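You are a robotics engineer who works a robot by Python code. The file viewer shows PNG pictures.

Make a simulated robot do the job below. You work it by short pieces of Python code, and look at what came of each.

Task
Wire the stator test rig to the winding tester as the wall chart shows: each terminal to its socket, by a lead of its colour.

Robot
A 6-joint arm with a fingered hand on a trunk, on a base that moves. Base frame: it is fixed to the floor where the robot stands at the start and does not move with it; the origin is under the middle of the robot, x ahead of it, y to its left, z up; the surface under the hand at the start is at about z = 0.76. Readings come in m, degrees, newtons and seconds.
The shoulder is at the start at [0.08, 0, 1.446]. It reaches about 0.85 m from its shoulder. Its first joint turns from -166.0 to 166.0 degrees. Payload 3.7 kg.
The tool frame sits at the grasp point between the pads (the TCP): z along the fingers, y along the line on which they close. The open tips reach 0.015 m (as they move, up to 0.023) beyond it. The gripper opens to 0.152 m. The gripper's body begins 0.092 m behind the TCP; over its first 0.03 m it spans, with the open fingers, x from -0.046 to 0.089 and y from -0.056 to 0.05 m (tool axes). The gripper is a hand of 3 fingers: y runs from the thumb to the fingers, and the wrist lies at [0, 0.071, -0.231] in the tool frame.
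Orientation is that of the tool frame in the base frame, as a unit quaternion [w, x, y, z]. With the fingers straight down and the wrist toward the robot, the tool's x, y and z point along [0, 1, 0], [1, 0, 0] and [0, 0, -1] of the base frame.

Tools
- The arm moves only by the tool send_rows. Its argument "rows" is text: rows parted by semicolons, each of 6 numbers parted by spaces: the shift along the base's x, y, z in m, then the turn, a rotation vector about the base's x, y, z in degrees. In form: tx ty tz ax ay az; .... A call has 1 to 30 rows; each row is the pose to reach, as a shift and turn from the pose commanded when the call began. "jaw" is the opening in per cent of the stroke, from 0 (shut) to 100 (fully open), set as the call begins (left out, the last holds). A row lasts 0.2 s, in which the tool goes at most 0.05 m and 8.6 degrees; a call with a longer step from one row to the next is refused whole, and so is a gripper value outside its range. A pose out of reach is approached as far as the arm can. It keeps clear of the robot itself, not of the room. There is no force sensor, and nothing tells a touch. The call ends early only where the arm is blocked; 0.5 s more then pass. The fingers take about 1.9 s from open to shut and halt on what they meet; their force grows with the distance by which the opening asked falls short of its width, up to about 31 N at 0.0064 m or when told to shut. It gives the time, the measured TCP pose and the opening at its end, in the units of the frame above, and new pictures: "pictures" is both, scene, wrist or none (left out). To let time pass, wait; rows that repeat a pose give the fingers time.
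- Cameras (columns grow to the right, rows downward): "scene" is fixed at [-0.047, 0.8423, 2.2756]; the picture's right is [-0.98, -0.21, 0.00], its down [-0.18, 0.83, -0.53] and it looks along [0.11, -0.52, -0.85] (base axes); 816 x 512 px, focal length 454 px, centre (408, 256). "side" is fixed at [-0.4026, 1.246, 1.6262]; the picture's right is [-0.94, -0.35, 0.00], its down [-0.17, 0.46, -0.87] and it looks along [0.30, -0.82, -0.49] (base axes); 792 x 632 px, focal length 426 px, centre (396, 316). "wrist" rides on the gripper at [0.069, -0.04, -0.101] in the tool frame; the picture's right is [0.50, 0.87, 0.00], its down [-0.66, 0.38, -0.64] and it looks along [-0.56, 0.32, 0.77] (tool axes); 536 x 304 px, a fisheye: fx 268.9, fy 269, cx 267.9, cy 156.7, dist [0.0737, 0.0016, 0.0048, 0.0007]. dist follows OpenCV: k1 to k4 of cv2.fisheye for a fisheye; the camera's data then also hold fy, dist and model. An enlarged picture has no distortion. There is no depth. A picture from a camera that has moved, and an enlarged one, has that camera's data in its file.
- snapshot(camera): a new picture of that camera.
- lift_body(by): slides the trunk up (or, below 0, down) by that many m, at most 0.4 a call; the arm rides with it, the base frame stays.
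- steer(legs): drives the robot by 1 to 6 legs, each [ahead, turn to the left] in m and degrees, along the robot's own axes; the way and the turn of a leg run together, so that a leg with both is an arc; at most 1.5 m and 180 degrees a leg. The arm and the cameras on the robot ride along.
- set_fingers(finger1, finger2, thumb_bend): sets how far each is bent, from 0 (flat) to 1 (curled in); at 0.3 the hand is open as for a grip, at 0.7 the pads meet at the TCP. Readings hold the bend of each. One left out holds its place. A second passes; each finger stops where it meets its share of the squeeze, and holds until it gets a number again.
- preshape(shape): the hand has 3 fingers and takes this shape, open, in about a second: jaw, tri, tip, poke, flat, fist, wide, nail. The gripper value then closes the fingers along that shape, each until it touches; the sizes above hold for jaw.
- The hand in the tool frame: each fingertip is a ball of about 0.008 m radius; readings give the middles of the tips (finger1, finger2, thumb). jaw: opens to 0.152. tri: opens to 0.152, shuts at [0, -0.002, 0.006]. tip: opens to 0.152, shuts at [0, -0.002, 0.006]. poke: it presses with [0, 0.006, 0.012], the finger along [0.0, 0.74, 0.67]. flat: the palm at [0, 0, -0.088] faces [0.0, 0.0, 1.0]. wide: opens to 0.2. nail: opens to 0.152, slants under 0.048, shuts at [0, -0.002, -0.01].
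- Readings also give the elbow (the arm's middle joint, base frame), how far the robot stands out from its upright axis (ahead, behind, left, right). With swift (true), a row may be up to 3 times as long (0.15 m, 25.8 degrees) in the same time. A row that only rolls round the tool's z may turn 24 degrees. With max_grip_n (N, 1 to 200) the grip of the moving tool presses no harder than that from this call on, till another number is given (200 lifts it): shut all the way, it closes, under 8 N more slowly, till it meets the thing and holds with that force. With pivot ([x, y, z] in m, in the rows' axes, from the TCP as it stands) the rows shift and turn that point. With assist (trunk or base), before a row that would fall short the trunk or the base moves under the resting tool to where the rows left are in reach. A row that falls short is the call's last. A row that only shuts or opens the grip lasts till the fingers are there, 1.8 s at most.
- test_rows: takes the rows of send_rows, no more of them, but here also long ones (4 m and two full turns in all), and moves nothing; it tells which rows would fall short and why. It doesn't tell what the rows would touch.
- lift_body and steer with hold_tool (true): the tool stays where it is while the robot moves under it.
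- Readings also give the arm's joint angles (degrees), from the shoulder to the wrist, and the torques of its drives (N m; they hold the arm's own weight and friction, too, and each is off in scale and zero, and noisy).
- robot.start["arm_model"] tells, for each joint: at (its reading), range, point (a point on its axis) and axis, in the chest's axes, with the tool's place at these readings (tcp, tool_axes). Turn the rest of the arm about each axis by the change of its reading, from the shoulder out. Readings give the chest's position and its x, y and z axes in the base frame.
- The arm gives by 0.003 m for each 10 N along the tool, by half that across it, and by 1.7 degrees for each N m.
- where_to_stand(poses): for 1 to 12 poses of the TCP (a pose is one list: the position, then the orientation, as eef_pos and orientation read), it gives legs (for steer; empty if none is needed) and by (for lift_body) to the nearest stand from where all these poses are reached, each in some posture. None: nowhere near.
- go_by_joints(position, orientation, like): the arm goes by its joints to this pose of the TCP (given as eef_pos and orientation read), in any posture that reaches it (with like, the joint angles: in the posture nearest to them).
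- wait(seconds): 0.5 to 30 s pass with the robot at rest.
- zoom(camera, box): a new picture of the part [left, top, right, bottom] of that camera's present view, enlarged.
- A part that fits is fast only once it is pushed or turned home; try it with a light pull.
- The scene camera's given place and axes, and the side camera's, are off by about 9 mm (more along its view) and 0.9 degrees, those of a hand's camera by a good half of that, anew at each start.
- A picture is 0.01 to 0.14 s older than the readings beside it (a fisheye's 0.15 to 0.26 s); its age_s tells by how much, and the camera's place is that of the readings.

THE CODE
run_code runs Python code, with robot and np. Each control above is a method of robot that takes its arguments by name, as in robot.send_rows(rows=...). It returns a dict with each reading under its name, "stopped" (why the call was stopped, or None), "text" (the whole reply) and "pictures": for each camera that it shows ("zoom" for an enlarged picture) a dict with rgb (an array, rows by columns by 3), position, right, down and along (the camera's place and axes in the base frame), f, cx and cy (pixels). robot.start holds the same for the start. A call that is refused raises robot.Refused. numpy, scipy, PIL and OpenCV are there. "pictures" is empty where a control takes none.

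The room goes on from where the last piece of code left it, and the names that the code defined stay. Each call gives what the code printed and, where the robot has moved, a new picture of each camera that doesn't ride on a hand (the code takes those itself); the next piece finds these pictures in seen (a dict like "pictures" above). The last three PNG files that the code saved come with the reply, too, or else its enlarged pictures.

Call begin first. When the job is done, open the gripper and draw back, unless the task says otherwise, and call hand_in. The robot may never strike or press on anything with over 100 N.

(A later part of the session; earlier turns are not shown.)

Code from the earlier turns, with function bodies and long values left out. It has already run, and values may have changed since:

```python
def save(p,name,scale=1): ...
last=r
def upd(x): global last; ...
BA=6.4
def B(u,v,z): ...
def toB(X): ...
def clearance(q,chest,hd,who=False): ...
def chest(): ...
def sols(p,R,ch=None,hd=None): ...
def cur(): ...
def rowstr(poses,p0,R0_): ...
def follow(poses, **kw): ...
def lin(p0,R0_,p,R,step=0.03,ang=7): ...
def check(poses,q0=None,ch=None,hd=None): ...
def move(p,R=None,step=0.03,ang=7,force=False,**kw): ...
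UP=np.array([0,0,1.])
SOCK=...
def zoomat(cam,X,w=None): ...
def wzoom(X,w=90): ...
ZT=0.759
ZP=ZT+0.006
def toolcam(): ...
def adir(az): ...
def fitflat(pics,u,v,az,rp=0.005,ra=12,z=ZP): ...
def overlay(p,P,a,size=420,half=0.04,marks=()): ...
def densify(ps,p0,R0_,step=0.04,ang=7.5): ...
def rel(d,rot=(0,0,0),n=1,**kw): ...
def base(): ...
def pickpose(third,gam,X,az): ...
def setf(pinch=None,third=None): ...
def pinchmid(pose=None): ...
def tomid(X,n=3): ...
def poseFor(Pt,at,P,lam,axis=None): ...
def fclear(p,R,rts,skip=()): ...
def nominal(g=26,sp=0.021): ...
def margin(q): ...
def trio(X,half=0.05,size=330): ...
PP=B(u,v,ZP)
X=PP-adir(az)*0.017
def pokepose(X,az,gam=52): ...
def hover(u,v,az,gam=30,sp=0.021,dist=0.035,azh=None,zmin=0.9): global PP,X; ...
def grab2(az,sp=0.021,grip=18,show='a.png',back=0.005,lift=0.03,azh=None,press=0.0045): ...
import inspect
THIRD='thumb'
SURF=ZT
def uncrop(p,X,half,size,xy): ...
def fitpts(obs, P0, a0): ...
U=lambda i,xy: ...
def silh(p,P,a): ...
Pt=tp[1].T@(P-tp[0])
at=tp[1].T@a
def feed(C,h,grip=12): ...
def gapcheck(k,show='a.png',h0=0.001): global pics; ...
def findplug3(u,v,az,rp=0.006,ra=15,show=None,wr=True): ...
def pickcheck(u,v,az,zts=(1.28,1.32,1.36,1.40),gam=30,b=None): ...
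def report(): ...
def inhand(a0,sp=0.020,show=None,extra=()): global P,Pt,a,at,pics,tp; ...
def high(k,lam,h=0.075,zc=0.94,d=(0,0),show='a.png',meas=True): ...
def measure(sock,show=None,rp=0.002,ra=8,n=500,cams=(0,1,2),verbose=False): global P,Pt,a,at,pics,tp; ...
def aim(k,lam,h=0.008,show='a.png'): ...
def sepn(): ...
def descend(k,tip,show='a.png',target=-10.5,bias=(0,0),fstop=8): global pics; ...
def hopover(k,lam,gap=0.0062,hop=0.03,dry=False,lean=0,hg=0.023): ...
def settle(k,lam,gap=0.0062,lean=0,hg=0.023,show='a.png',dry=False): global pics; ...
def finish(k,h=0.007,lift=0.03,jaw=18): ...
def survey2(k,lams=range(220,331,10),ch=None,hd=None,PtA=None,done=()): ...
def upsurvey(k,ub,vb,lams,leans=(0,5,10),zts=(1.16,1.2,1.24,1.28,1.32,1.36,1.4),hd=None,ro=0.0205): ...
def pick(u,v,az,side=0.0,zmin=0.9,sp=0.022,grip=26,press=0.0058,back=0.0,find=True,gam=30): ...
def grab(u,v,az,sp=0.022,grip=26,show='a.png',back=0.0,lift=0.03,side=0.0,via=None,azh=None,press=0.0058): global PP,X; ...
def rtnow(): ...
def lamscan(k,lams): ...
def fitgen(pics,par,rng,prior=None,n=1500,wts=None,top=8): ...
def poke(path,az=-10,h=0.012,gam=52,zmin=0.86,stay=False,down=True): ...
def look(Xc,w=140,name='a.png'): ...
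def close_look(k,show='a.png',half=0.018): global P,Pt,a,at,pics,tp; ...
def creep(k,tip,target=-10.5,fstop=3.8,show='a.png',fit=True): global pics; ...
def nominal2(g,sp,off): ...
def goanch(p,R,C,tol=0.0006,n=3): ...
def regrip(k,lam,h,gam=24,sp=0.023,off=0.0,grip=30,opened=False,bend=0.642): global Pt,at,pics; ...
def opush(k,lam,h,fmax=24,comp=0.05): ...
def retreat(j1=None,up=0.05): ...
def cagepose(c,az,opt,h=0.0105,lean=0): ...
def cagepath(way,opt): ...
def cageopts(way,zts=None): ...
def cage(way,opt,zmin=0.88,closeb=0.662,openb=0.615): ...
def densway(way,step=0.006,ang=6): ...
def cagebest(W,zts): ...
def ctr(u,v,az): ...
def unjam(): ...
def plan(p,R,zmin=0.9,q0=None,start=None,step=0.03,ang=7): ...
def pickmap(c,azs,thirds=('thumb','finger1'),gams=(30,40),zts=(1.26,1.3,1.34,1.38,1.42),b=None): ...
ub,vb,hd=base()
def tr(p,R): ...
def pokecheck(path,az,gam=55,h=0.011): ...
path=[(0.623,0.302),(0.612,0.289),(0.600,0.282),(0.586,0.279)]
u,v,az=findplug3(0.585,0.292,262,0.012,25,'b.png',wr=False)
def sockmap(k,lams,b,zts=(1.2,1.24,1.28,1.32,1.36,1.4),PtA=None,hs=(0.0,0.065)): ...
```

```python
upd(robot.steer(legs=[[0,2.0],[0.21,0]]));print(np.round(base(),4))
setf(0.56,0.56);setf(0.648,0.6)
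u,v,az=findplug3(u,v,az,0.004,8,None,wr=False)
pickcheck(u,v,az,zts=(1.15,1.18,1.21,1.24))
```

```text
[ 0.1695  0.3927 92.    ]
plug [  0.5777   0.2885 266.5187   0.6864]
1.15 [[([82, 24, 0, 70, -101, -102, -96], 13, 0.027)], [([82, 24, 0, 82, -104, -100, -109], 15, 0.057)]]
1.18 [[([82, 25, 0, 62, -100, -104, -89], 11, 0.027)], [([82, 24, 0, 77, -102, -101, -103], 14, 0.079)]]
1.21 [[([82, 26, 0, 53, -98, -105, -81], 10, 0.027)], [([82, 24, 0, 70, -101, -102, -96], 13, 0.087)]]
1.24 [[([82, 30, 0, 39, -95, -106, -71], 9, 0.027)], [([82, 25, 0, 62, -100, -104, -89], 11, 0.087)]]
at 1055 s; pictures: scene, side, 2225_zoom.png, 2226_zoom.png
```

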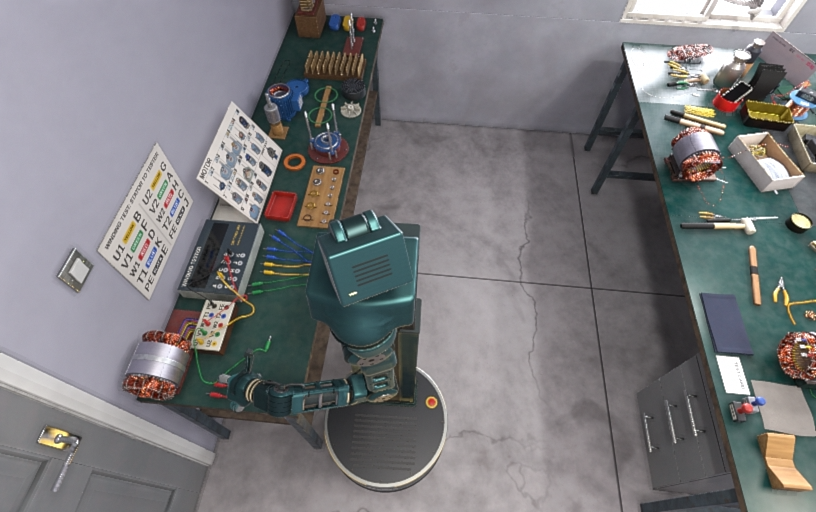

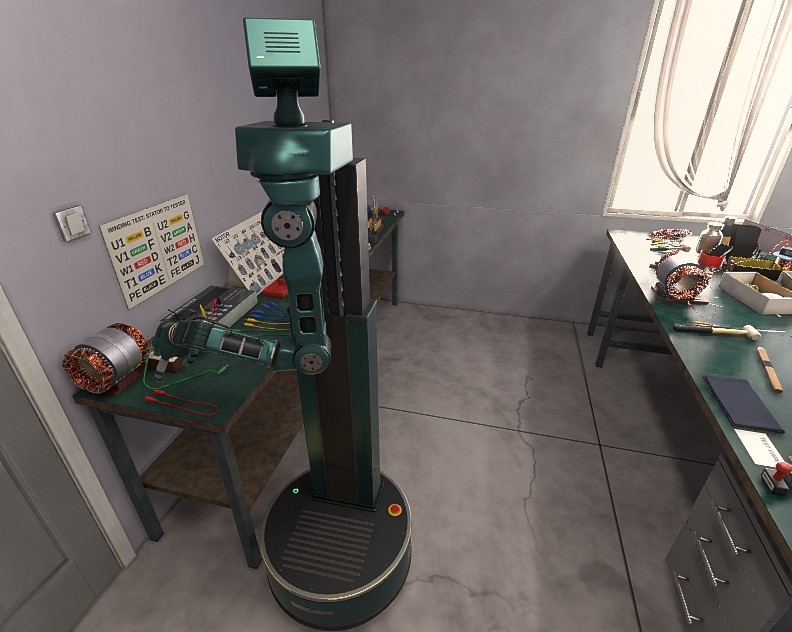

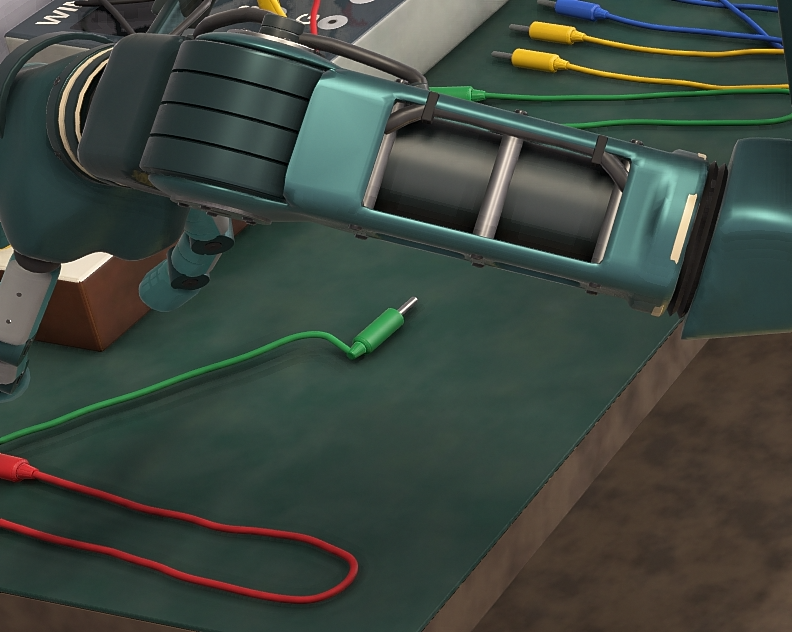

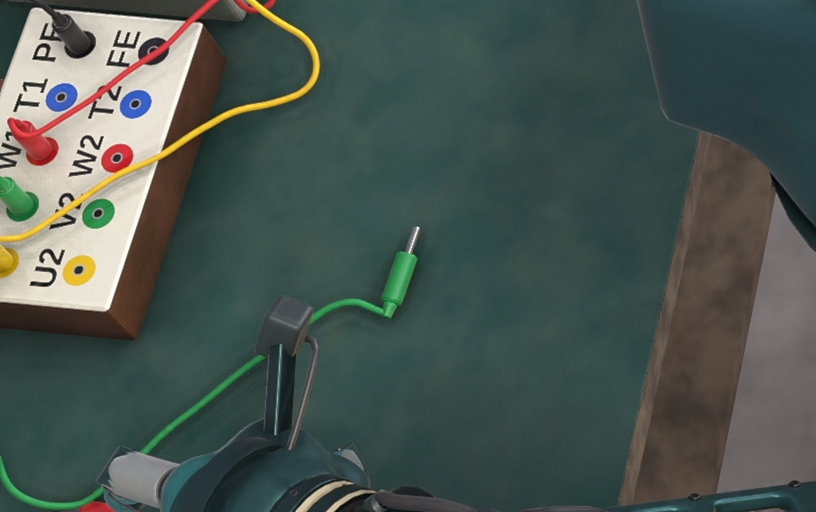

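```python
def trunk(z):
    d=float(z-chest()[0][2])
    if abs(d)>0.008: upd(robot.lift_body(by=d,hold_tool=True));upd(robot.wait(seconds=0.5))
    print('trunk %.3f'%chest()[0][2],last['joint angles'])
trunk(1.21)
hover(u,v,az,30,zmin=0.88);off=grab(u,v,az,sp=0.0205)
```

```text
trunk 1.210 [71.4, 7.6, 0.0, 142.3, -37.5, -81.0, -161.4]
hover q [82.2, 24.6, 0.0, 62.6, -99.5, -103.6, -89.2]
wrist fit [  0.5741   0.289  266.0955   0.6027]
at [-1.   0.8  1.5]
down [0.8 1.9 0.3]
[0.66, 0.68, 0.6] [-2.2  0.4  0.1]
[0.65, 0.69, 0.6] [[0.0131, 0.0074, 0.0102], [-0.0094, 0.0058, 0.0072], [-0.0006, -0.0271, 0.0062]]
inhand sc 0.49 gamma 32.5 yaw -6.5 sp 21.4 off 6.4 side -0.3
at 1075 s; pictures: scene, side, a.png
```

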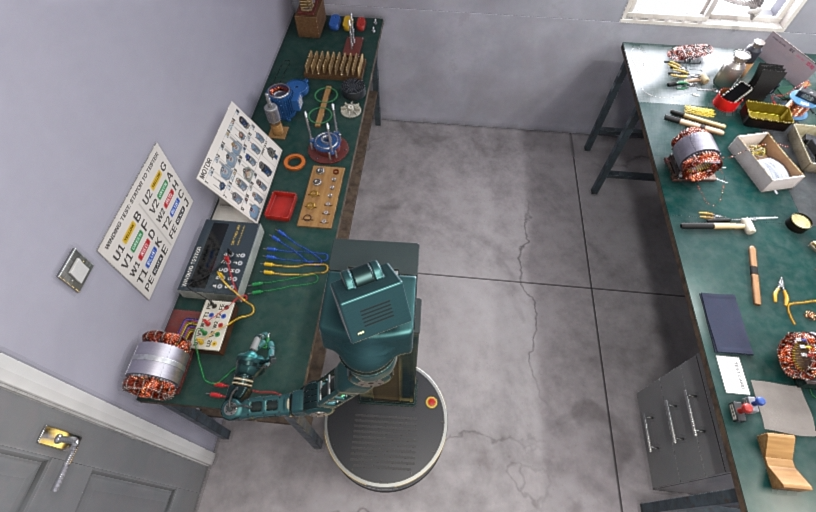

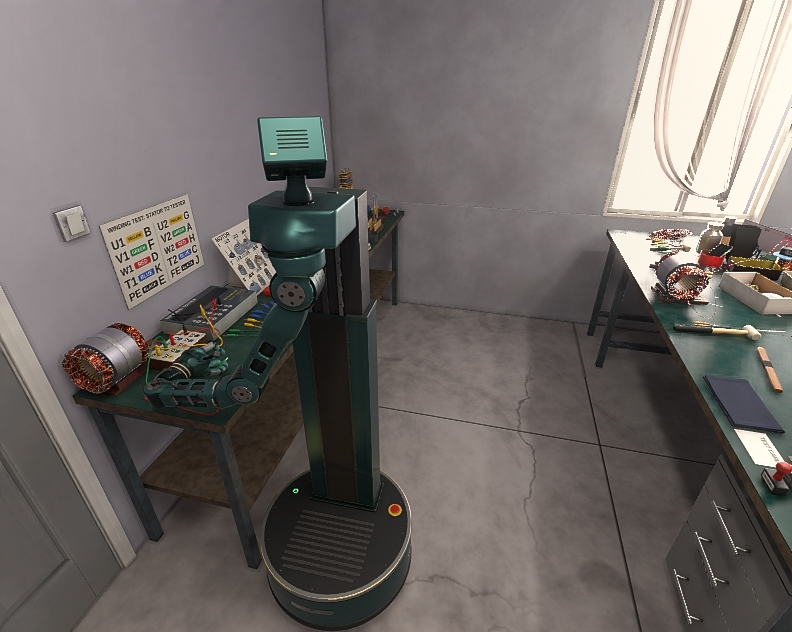

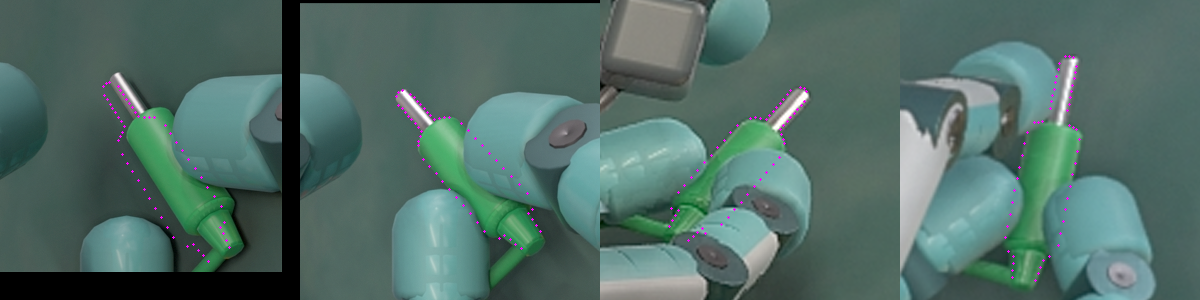

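```python
DELTA=B(-0.0036,0.0005,0)
def shifted(p):
    q=dict(p);q['position']=np.array(p['position'])+DELTA;return q
src=inspect.getsource(inhand).replace("pics=[pw,zoomat('side',M),zoomat('scene',M)]","pics=[pw,shifted(zoomat('side',M)),shifted(zoomat('scene',M))]").replace('n=1500','n=700');exec(src)
src=inspect.getsource(grab).replace("if r_[3]>0.4: u,v=r_[:2];","if r_[3]>0.4: globals()['DELTA']=B(r_[0]-u,r_[1]-v,0);u,v=r_[:2];").replace("u,v,az,0.003,6,z=","u,v,az,0.005,6,z=");exec(src)
inhand(adir(az),0.02,'a.png')
```

```text
inhand sc 0.36 gamma 31.9 yaw -1.4 sp 21.4 off 6.6 side 0.5
at 1075 s; pictures: a.png
```

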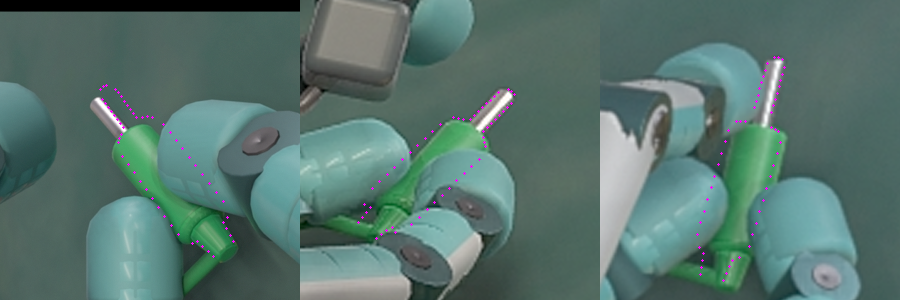

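```python
DELTA=np.zeros(3)
def grab(u,v,az,sp=0.022,grip=26,show='a.png',back=0.0,lift=0.03,side=0.0,via=None,azh=None,press=0.0058,refit=2):
    global X,PP
    def aimpt(): 
        global X,PP
        PP=B(u,v,SURF+0.006);X=PP-adir(az)*sp;X[2]=SURF+0.0105
    aimpt();Y=X+adir(az+90)*side
    if pinchmid()[2]>X[2]+0.016: tomid(Y+UP*0.014+(0 if via is None else via))
    for hh in (0.006,0.002):
        tomid(Y+UP*hh,2);upd(robot.wait(seconds=0.5))
        r_=fitflat([wzoom(PP-adir(az)*0.01,130)],u,v,az,0.004,7,z=SURF+0.006);print('wrist fit',np.round(r_,4))
        if r_[3]>0.4: u,v=r_[:2];az=r_[2];aimpt();Y=X+adir(az+90)*side
    e=X-np.mean([pinchmid(),pinchmid(cur())],0);print('at',(toB(-e)*1000).round(1))
    if e[2]<-0.0045:
        upd(robot.wait(seconds=1));e=X-np.mean([pinchmid(),pinchmid(cur())],0)
    if e[2]<-0.0045:
        rel(UP*0.006);save(np.hstack([overlay(p,PP,adir(az),400,0.05) for p in [wzoom(PP,130),zoomat('side',X),zoomat('scene',X)]]),show);raise Exception('stopped high')
    return grab2(az,sp,grip,show,back,lift,azh,press)
inhand(adir(az),0.02)
def setdown():
    P0=toolcam()[0]+toolcam()[1]@Pt;a0=toolcam()[1]@at;M=pinchmid()
    rel(UP*(SURF+0.0115-M[2]),n=5);upd(robot.wait(seconds=0.5));setf(0.62);setf(0.648);rel(UP*0.006);upd(robot.wait(seconds=0.5))
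    b_=toB(P0);return b_[0],b_[1],float(np.degrees(np.arctan2(toB(a0)[1],toB(a0)[0])))
u,v,az=setdown();u,v,az=findplug3(u,v,az,0.005,10,'a.png')
```

```text
inhand sc 0.48 gamma 32.1 yaw -6.8 sp 21.3 off 6.1 side -0.1
plug [  0.5782   0.2847 -93.5411   0.5298]
at 1081 s; pictures: scene, side, a.png
```

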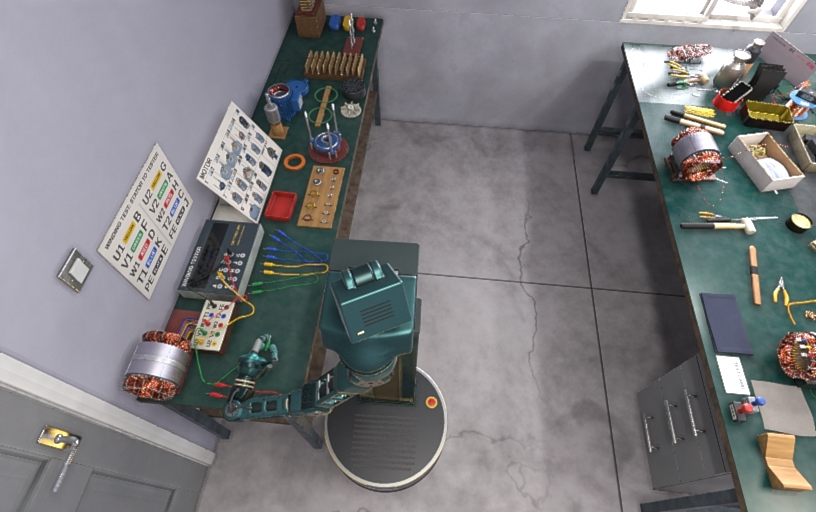

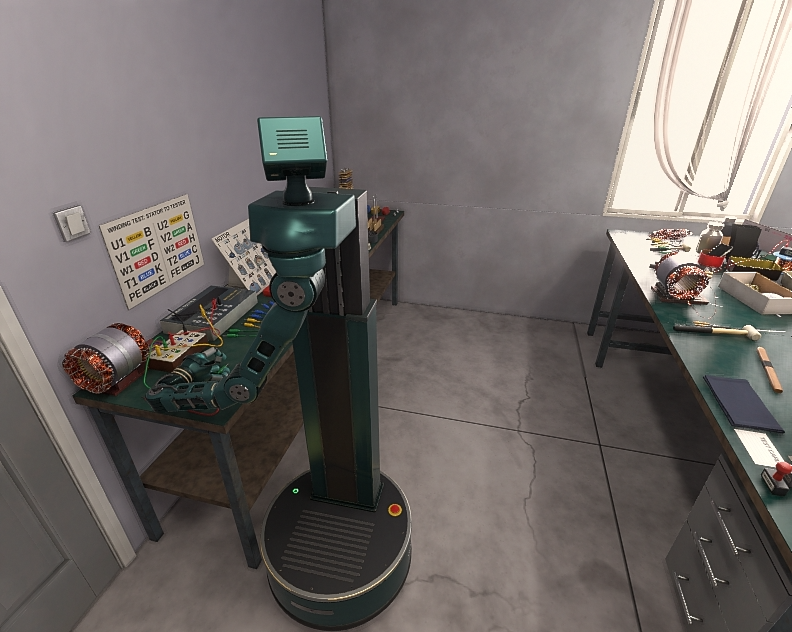

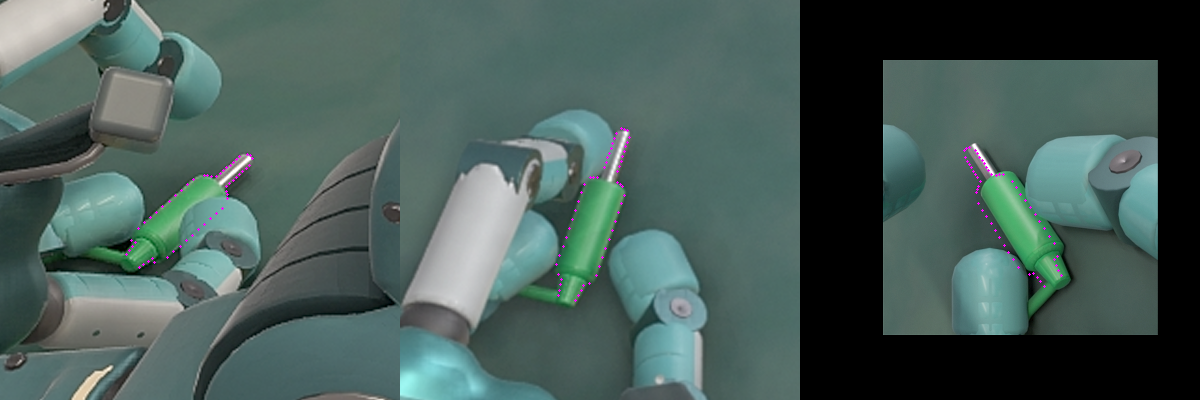

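```python
off=grab(u,v,az,sp=0.020,press=0.0072,grip=26)
```

```text
wrist fit [  0.5779   0.2856 -93.5072   0.6331]
wrist fit [  0.5736   0.2867 -93.4973   0.6172]
at [ 2.3 -1.8  2.5]
down [ 3.3 -1.  -0.7]
[0.66, 0.68, 0.6] [ 0.  -2.2 -1. ]
[0.68, 0.71, 0.6] [[0.0083, 0.0049, 0.0067], [-0.0065, 0.0032, 0.0061], [-0.0006, -0.0271, 0.0062]]
inhand sc 0.21 gamma 0.9 yaw 6.4 sp 28.3 off 9.7 side -0.3
at 1090 s; pictures: scene, side, a.png
```

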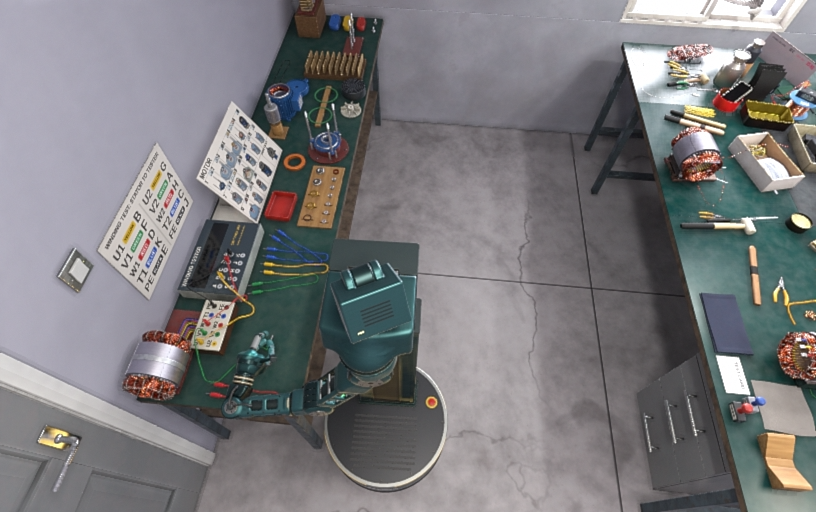

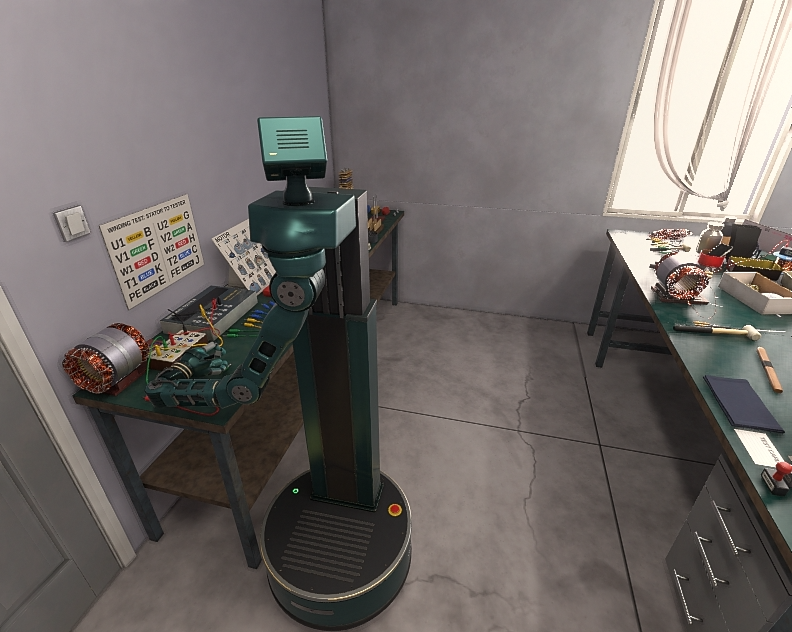

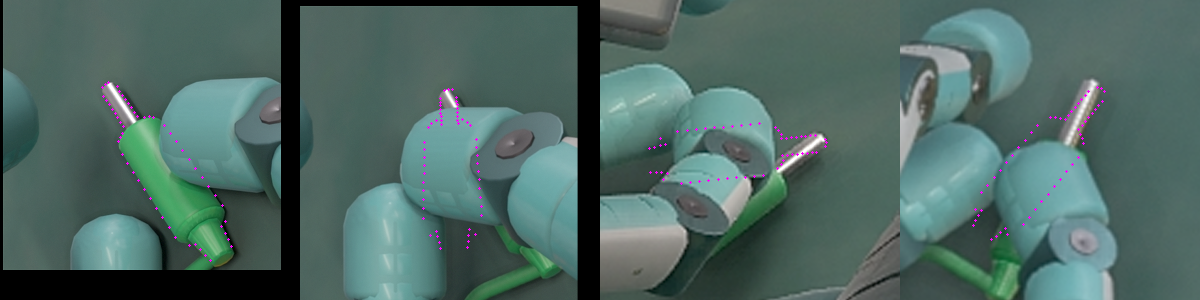

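```python
def grab(u,v,az,sp=0.022,grip=26,show='a.png',back=0.0,lift=0.03,side=0.0,via=None,azh=None,press=0.0058,narrow=None):
    global X,PP
    def aimpt(): 
        global X,PP
        PP=B(u,v,SURF+0.006);X=PP-adir(az)*sp;X[2]=SURF+0.0105
    aimpt();Y=X+adir(az+90)*side
    if pinchmid()[2]>X[2]+0.016: tomid(Y+UP*0.014+(0 if via is None else via))
    for hh in (0.005,0.0,0.0):
        tomid(Y+UP*hh,2);upd(robot.wait(seconds=0.5))
        r_=fitflat([wzoom(PP-adir(az)*0.01,130)],u,v,az,0.004,7,z=SURF+0.006);print('wrist fit',np.round(r_,4))
        if r_[3]>0.4: u,v=r_[:2];az=r_[2];aimpt();Y=X+adir(az+90)*(side if hh>0 else 0)
        e=X-np.mean([pinchmid(),pinchmid(cur())],0)
        if hh==0 and np.linalg.norm(e[:2])<0.0015 and e[2]>-0.003: break
    print('at',(toB(-e)*1000).round(1))
    if e[2]<-0.004:
        rel(UP*0.006);save(np.hstack([overlay(p,PP,adir(az),400,0.05) for p in [wzoom(PP,130),zoomat('side',X),zoomat('scene',X)]]),show);raise Exception('stopped high')
    if narrow: setf(narrow)
    return grab2(az,sp,grip,show,back,lift,azh,press)
setf(0.56,0.56);setf(0.63,0.6)
u,v,az=findplug3(0.574,0.287,-95,0.008,12,'b.png',wr=False)
off=grab(u,v,az,sp=0.0195,press=0.0058,narrow=0.648)
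```

```text
plug [  0.5723   0.2835 -98.0803   0.4241]
wrist fit [  0.5704   0.2848 -98.6572   0.6328]
wrist fit [  0.5705   0.2841 -98.5888   0.6803]
at [ 1.2 -0.9  0.6]
down [ 1.   0.5 -0.5]
[0.66, 0.67, 0.6] [ 1.1 -2.2  0.8]
[0.65, 0.68, 0.6] [[0.0117, 0.0075, 0.0102], [-0.008, 0.0056, 0.007], [-0.0003, -0.0278, 0.0057]]
inhand sc 0.39 gamma 30.2 yaw -8.6 sp 17.4 off 4.5 side -0.5
at 1104 s; pictures: scene, side, b.png, a.png
```

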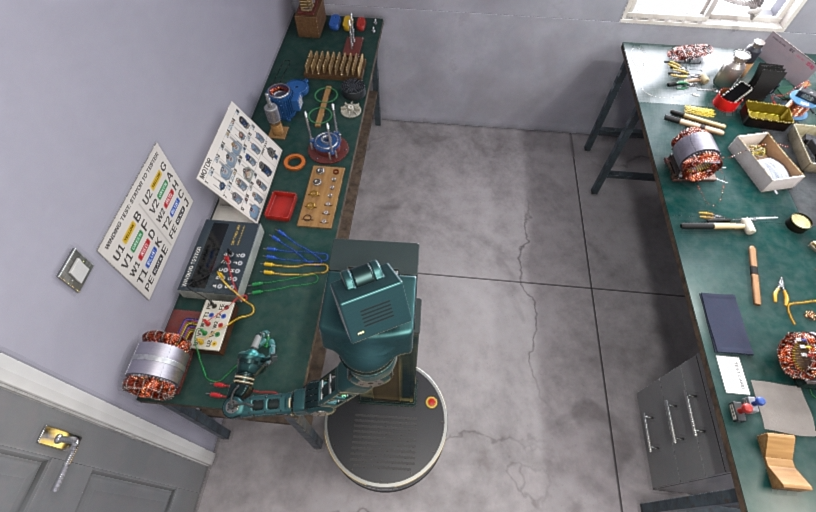

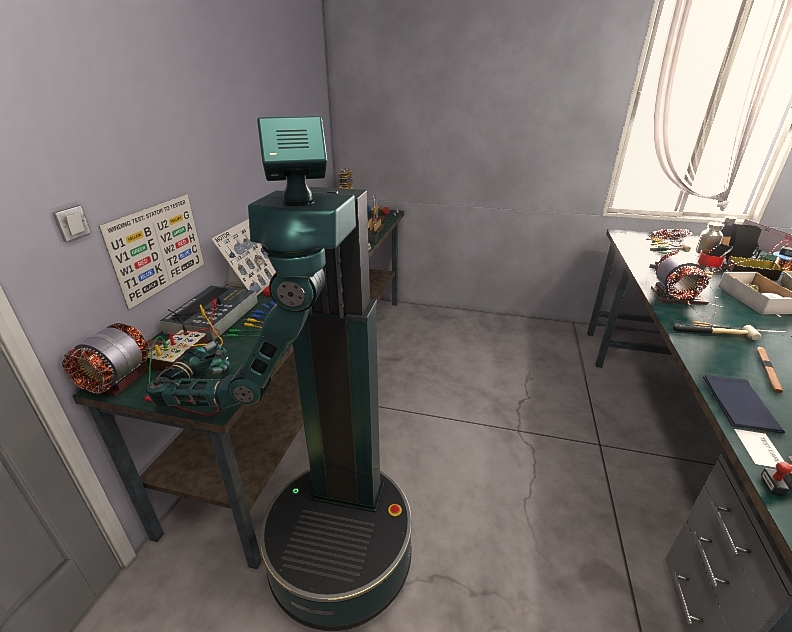

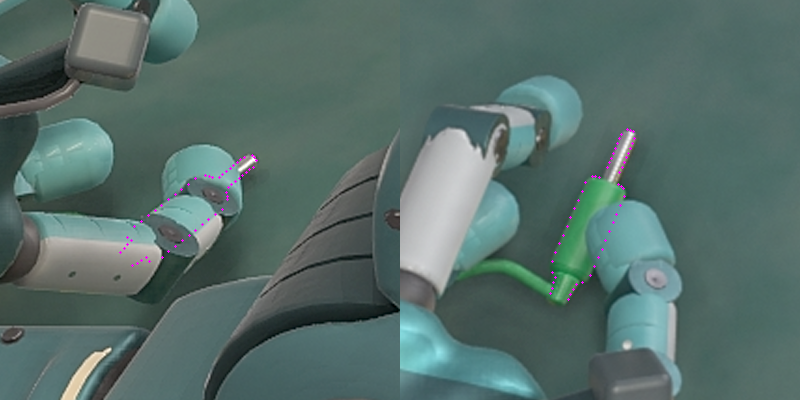

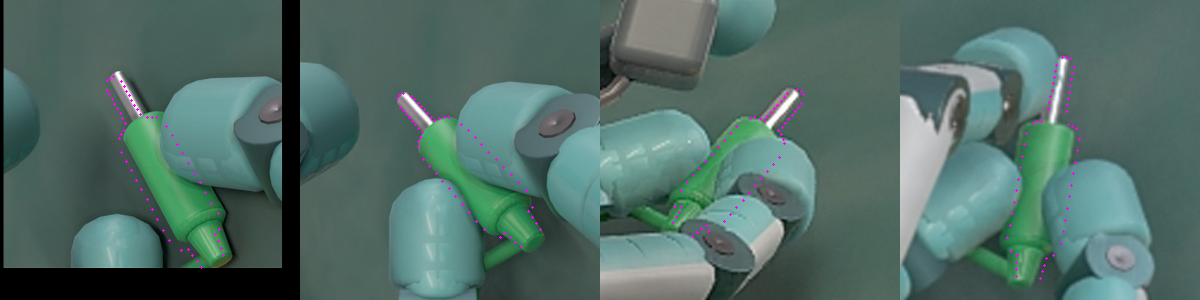

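```python
setf(None,0.64)
ub,vb,hd=base()
for Pq in [(0.66,0.28,0.84),(0.68,0.26,0.87)]:
  for lam in (262,280):
    for tilt in (0,30):
        ax=-UP*np.cos(np.radians(tilt))+adir(lam)*np.sin(np.radians(tilt))
        sd=adir(lam)*np.cos(np.radians(tilt))+UP*np.sin(np.radians(tilt));f1=np.array([0,-1.,0]);s=f1-at*(f1@at);s/=np.linalg.norm(s)
        R=np.array([ax,sd,np.cross(ax,sd)]).T@np.array([at,s,np.cross(at,s)]);p=B(*Pq)-R@Pt
        print(Pq,lam,tilt,[[max([round(margin(q)) for q in sols(p,R,B(ub,v_,zt),hd+BA) if q[5]<0],default=None) for v_ in (vb,0.25,0.1)] for zt in (1.22,1.27,1.32)])
```

```text
(0.66, 0.28, 0.84) 262 0 [[7, None, None], [None, 6, None], [None, 16, 9]]
(0.66, 0.28, 0.84) 262 30 [[9, None, None], [16, 3, 0], [2, 11, None]]
(0.66, 0.28, 0.84) 280 0 [[None, 5, None], [None, 14, 8], [None, 8, 18]]
(0.66, 0.28, 0.84) 280 30 [[15, 3, None], [22, 10, 5], [26, 17, 14]]
(0.68, 0.26, 0.87) 262 0 [[None, None, None], [None, 7, None], [None, 13, 9]]
(0.68, 0.26, 0.87) 262 30 [[13, None, None], [6, 4, 2], [None, 12, None]]
(0.68, 0.26, 0.87) 280 0 [[None, 8, 0], [None, 12, 9], [None, None, 10]]
(0.68, 0.26, 0.87) 280 30 [[17, 5, None], [24, 10, 5], [17, 18, 12]]
at 1105 s; pictures: scene, side
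```

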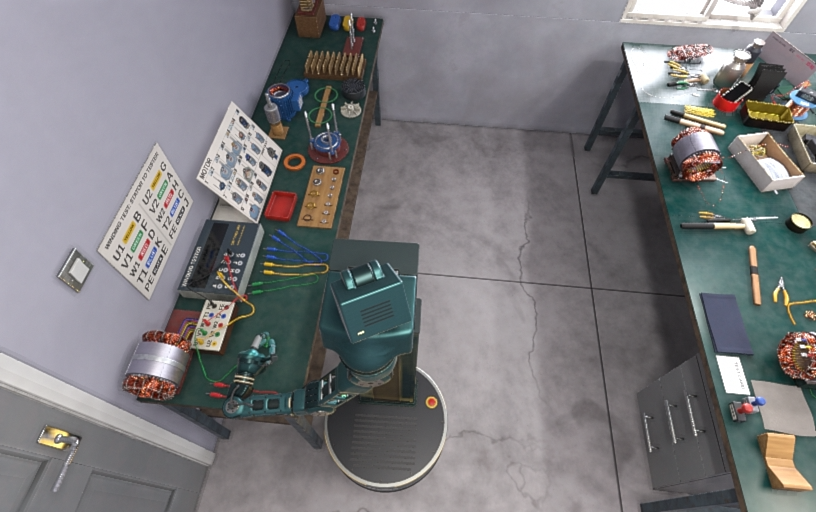

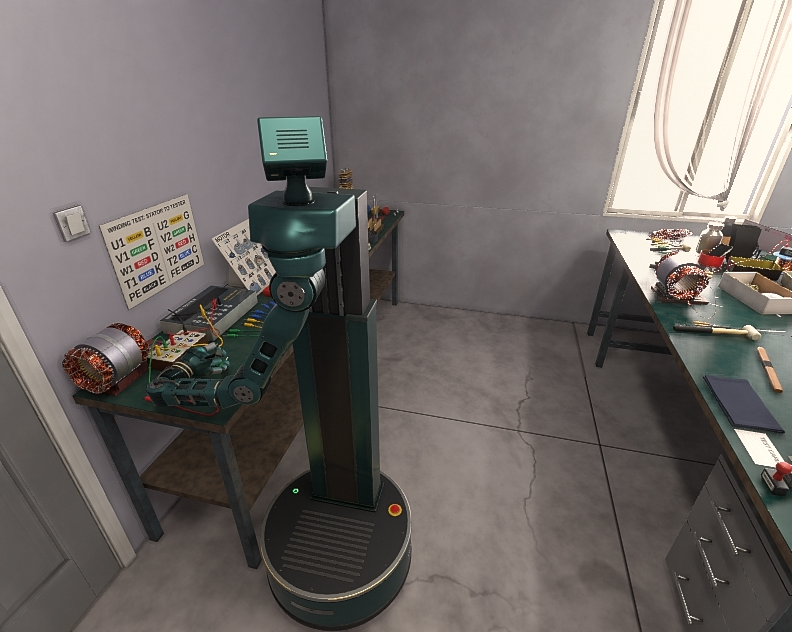

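```python
def tiltpose(Pq,lam,tilt):
    ax=-UP*np.cos(np.radians(tilt))+adir(lam)*np.sin(np.radians(tilt));sd=adir(lam)*np.cos(np.radians(tilt))+UP*np.sin(np.radians(tilt))
    f1=np.array([0,-1.,0]) if THIRD=='thumb' else np.array([np.cos(np.radians(30)),np.sin(np.radians(30)),0]);s=f1-at*(f1@at);s/=np.linalg.norm(s)
    R=np.array([ax,sd,np.cross(ax,sd)]).T@np.array([at,s,np.cross(at,s)]);return B(*Pq)-R@Pt,R
p,R=tiltpose((0.645,0.28,0.815),280,30);print(check(lin(*cur(),p,R)))
move(p,R,step=0.012,ang=4);trunk(1.31);print('sep %.1f'%sepn())
upd(robot.steer(legs=[[-0.30,0]],hold_tool=True));print(np.round(base(),4),last['joint angles'],'sep %.1f'%sepn())
upd(robot.wait(seconds=0.5));s1,s2=look(B(0.72,0.26,0.82),160)
```

```text
{'ok': np.True_, 'margin': np.float64(14.8), 'clear': (0.0679003144692531, 'table', 0), 'jump': 7, 'q': array([ 105.1,   45.5,    0. ,   67.8,  -41. , -100.2, -129.2])}
trunk 1.309 [105.1, 43.2, 0.0, 50.9, -40.3, -85.5, -116.7]
sep 20.0
[ 0.1797  0.089  91.8   ] [72.0, 45.5, 0.0, 46.3, -39.4, -105.3, -89.9] sep 20.0
at 1119 s; pictures: scene, side, a.png
```

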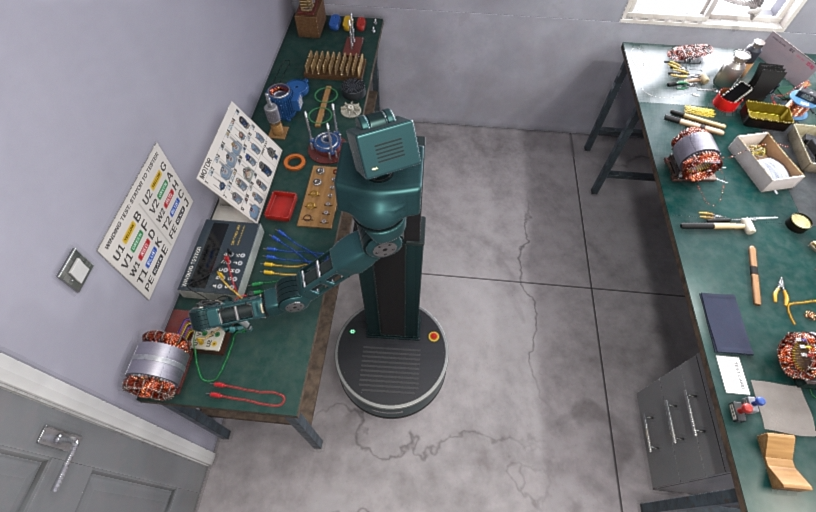

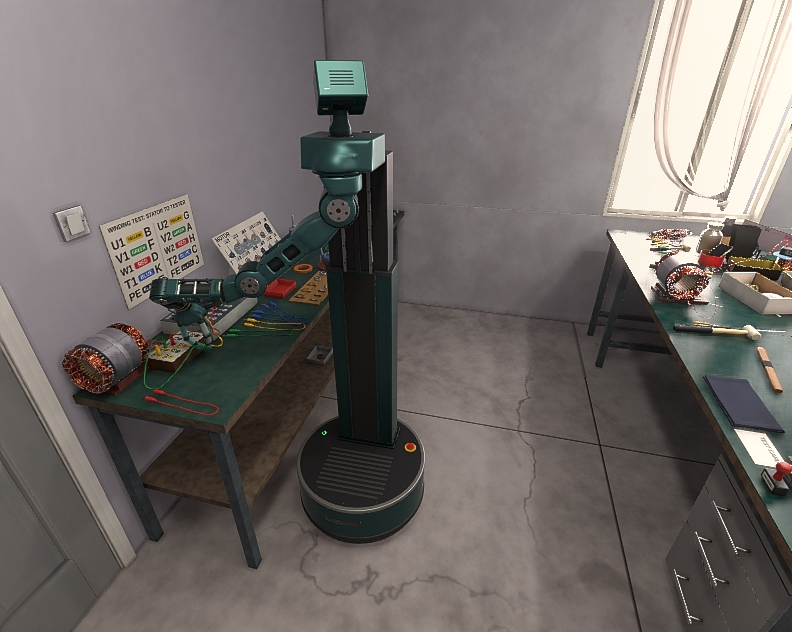

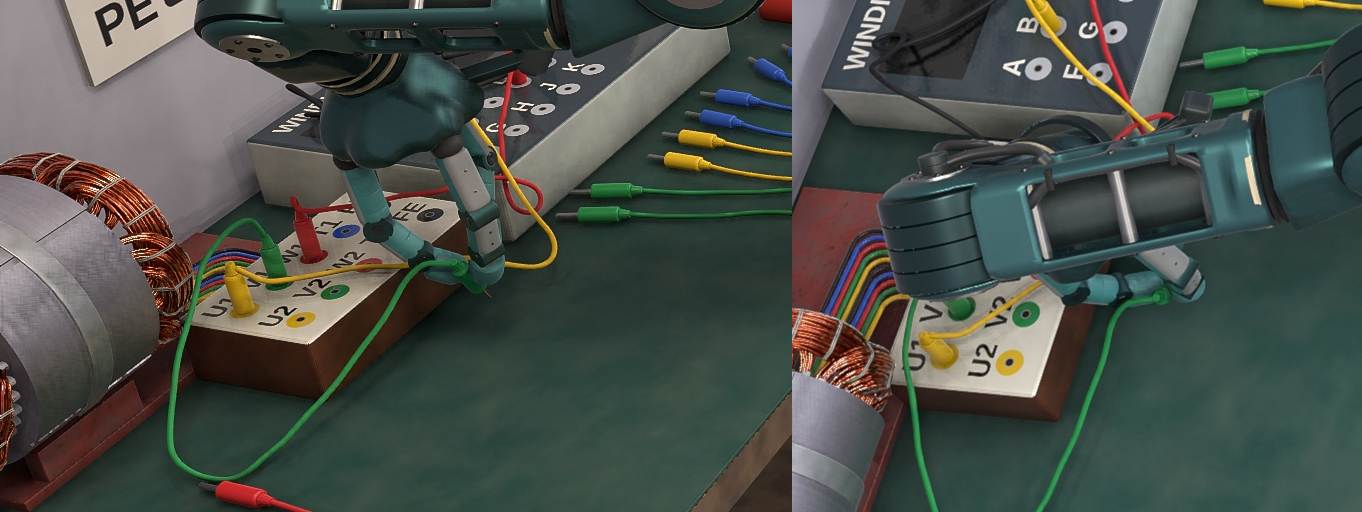

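```python
F_=toB(SOCK['F']);ub,vb,hd=base()
def route(wps):
    ps=[tiltpose(w[:3],w[3],w[4]) for w in wps];return densify(ps,*cur(),0.012,4)
for zt in (1.28,1.31,1.34):
  for lam in (250,265,280):
    c=route([(0.66,0.26,0.89,285,15),(0.70,0.19,0.905,lam+5,5),(F_[0],F_[1],0.895,lam,0),(F_[0],F_[1],0.825,lam,0)])
    ch=B(ub,vb,zt);q0=[q for q in sols(*cur(),ch,hd+BA) if q[5]<0];ck=check(c,q0[0],ch,hd+BA) if q0 else None;print(zt,lam,ck and (ck.get('margin'),ck.get('q')))
s1,s2=look(B(0.74,0.12,0.83),90)
```

```text
1.28 250 (None, None)
1.28 265 (None, None)
1.28 280 (None, None)
1.31 250 (None, None)
1.31 265 (None, None)
1.31 280 (None, None)
1.34 250 (None, None)
1.34 265 (None, None)
1.34 280 (None, None)
at 1119 s; pictures: a.png
```

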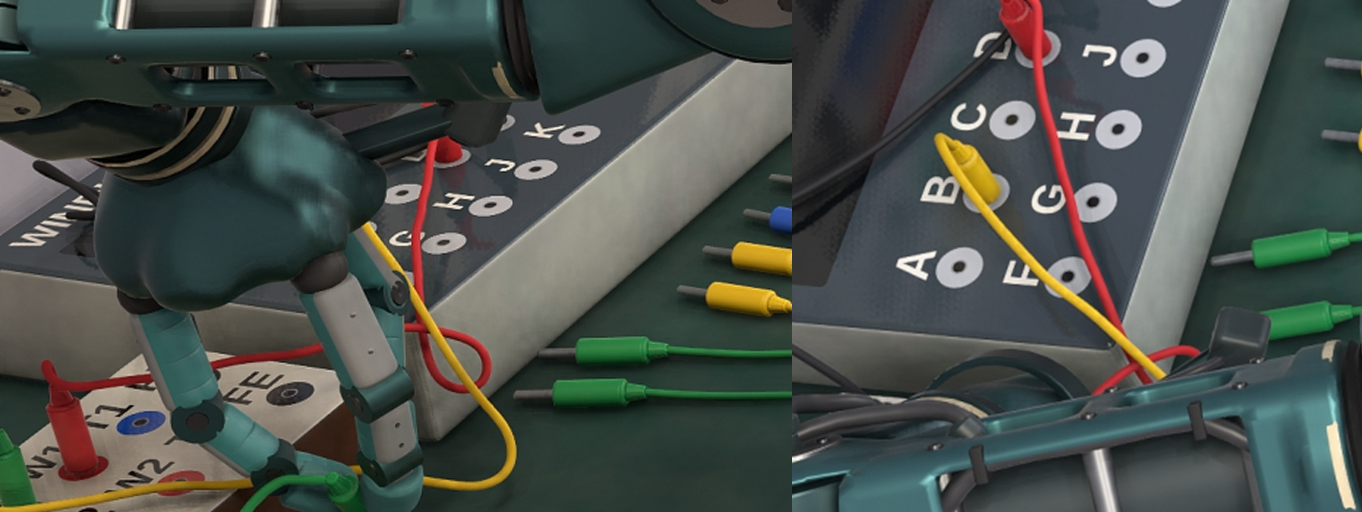

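```python
def mg(p,R,b,zt): return max([round(margin(q)) for q in sols(p,R,B(b[0],b[1],zt),b[2]+BA) if q[5]<0],default=None)
for zt in (1.31,1.335,1.36,1.385): print(zt,[mg(*cur(),(ub,vb,h_),zt) for h_ in (90,70,50,30,10,0)])
for h_ in (30,10,0):
 for zt in (1.335,1.36,1.385):
  row=[]
  for lam in (250,265,280):
    c=route([(0.66,0.26,0.89,285,15),(0.70,0.19,0.905,lam+5,5),(F_[0],F_[1],0.895,lam,0),(F_[0],F_[1],0.825,lam,0)])
    ch=B(ub,vb,zt);q0=[q for q in sols(*cur(),ch,h_+BA) if q[5]<0];ck=check(c,q0[0],ch,h_+BA) if q0 else None;row.append((lam,ck and ck.get('margin')))
  print(h_,zt,row)
```

```text
1.31 [9, 3, None, None, None, None]
1.335 [14, 8, 3, 0, None, None]
1.36 [7, 13, 8, 5, 4, 4]
1.385 [None, 17, 13, 10, 9, 9]
30 1.335 [(250, np.float64(-11.6)), (265, np.float64(-6.3)), (280, None)]
30 1.36 [(250, np.float64(-7.2)), (265, np.float64(-2.1)), (280, None)]
30 1.385 [(250, np.float64(-2.7)), (265, None), (280, None)]
10 1.335 [(250, None), (265, None), (280, None)]
10 1.36 [(250, np.float64(-9.2)), (265, np.float64(-3.9)), (280, None)]
10 1.385 [(250, np.float64(-4.7)), (265, None), (280, None)]
0 1.335 [(250, None), (265, None), (280, None)]
0 1.36 [(250, np.float64(-9.6)), (265, np.float64(-4.2)), (280, None)]
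0 1.385 [(250, np.float64(-5.1)), (265, np.float64(0.3)), (280, None)]
at 1119 s; pictures: none, as the robot has not moved
```

```python
for h_ in (20,):
  for zt in (1.36,1.385,1.41):
    print(h_,zt)
    for w in [(0.66,0.26,0.89),(0.70,0.19,0.905),(F_[0],F_[1],0.895),(F_[0],F_[1],0.825)]:
        print('  ',np.round(w,3),[(lam,[mg(*tiltpose(w,lam,t_),(ub,vb,h_),zt) for t_ in (0,15,30)]) for lam in (255,270,285,300)])
```

```text
20 1.36
   [0.66 0.26 0.89] [(255, [None, None, None]), (270, [None, None, None]), (285, [None, None, None]), (300, [5, 3, 3])]
   [0.7   0.19  0.905] [(255, [None, None, None]), (270, [None, None, None]), (285, [4, 2, 2]), (300, [9, 8, 9])]
   [0.743 0.121 0.895] [(255, [5, 2, 3]), (270, [11, 8, 7]), (285, [19, 14, 13]), (300, [13, 19, 19])]
   [0.743 0.121 0.825] [(255, [21, 15, None]), (270, [4, 14, None]), (285, [None, 16, 20]), (300, [None, 19, 30])]
20 1.385
   [0.66 0.26 0.89] [(255, [None, None, None]), (270, [None, None, None]), (285, [4, 1, 0]), (300, [10, 7, 7])]
   [0.7   0.19  0.905] [(255, [None, None, None]), (270, [3, 0, None]), (285, [9, 6, 5]), (300, [14, 12, 12])]
   [0.743 0.121 0.895] [(255, [10, 7, 9]), (270, [17, 13, 12]), (285, [14, 19, 17]), (300, [None, 24, 23])]
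   [0.743 0.121 0.825] [(255, [9, None, None]), (270, [None, None, None]), (285, [None, None, 7]), (300, [None, 5, 24])]
20 1.41
   [0.66 0.26 0.89] [(255, [None, None, None]), (270, [4, 0, None]), (285, [9, 6, 4]), (300, [15, 12, 11])]
   [0.7   0.19  0.905] [(255, [3, None, None]), (270, [8, 5, 3]), (285, [14, 11, 9]), (300, [20, 16, 16])]
   [0.743 0.121 0.895] [(255, [16, 13, None]), (270, [16, 19, 14]), (285, [None, 23, 21]), (300, [None, 26, 27])]
   [0.743 0.121 0.825] [(255, [None, None, None]), (270, [None, None, None]), (285, [None, None, None]), (300, [None, None, 12])]
at 1119 s; pictures: none, as the robot has not moved
```

```python
trunk(1.348);upd(robot.steer(legs=[[0,-32.0]],hold_tool=True));trunk(1.385);upd(robot.steer(legs=[[0,float(20-base()[2])]],hold_tool=True));print(np.round(base(),4),last['joint angles'],'sep %.1f'%sepn())
c=route([(0.655,0.265,0.88,300,15),(0.70,0.19,0.905,290,0),(F_[0]+0.005,F_[1],0.897,262,0)]);ck=check(c);print(ck,min(fclear(p_,R_,rtnow()) for p_,R_ in c))
assert ck['ok']
follow(c);print('sep %.1f'%sepn());measure('F','a.png',rp=0.003,ra=10,n=700);report()
s1,s2=look(B(0.75,0.22,0.84),150,'b.png')
```

```text
trunk 1.348 [72.0, 48.6, 0.0, 31.3, -38.0, -96.0, -82.4]
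trunk 1.384 [37.1, 38.3, 0.0, 43.8, -37.4, -99.4, -81.4]
[ 0.1824  0.089  19.8   ] [-9.6, 34.6, 0.0, 50.6, -36.2, -105.7, -78.2] sep 19.9
{'ok': np.True_, 'margin': np.float64(8.3), 'clear': (0.10878310460256235, 'rig', 0), 'jump': 5, 'q': array([  26.5,   45.4,    0. ,   48. ,  -10.6, -101.2,  -96.1])} (47.6, 'B')
sep 19.9
F tip [ 5.3 -1.2 58.7] tilt [-2.9 -3.4] sc 0.42 moved 2.5mm 4.5deg [2, 5, 5] [0.65, 0.69, 0.64]
gamma 33.8 yaw -5.9 sp 18.3 off 7.4 side 0.1
at 1140 s; pictures: scene, side, a.png, b.png
```

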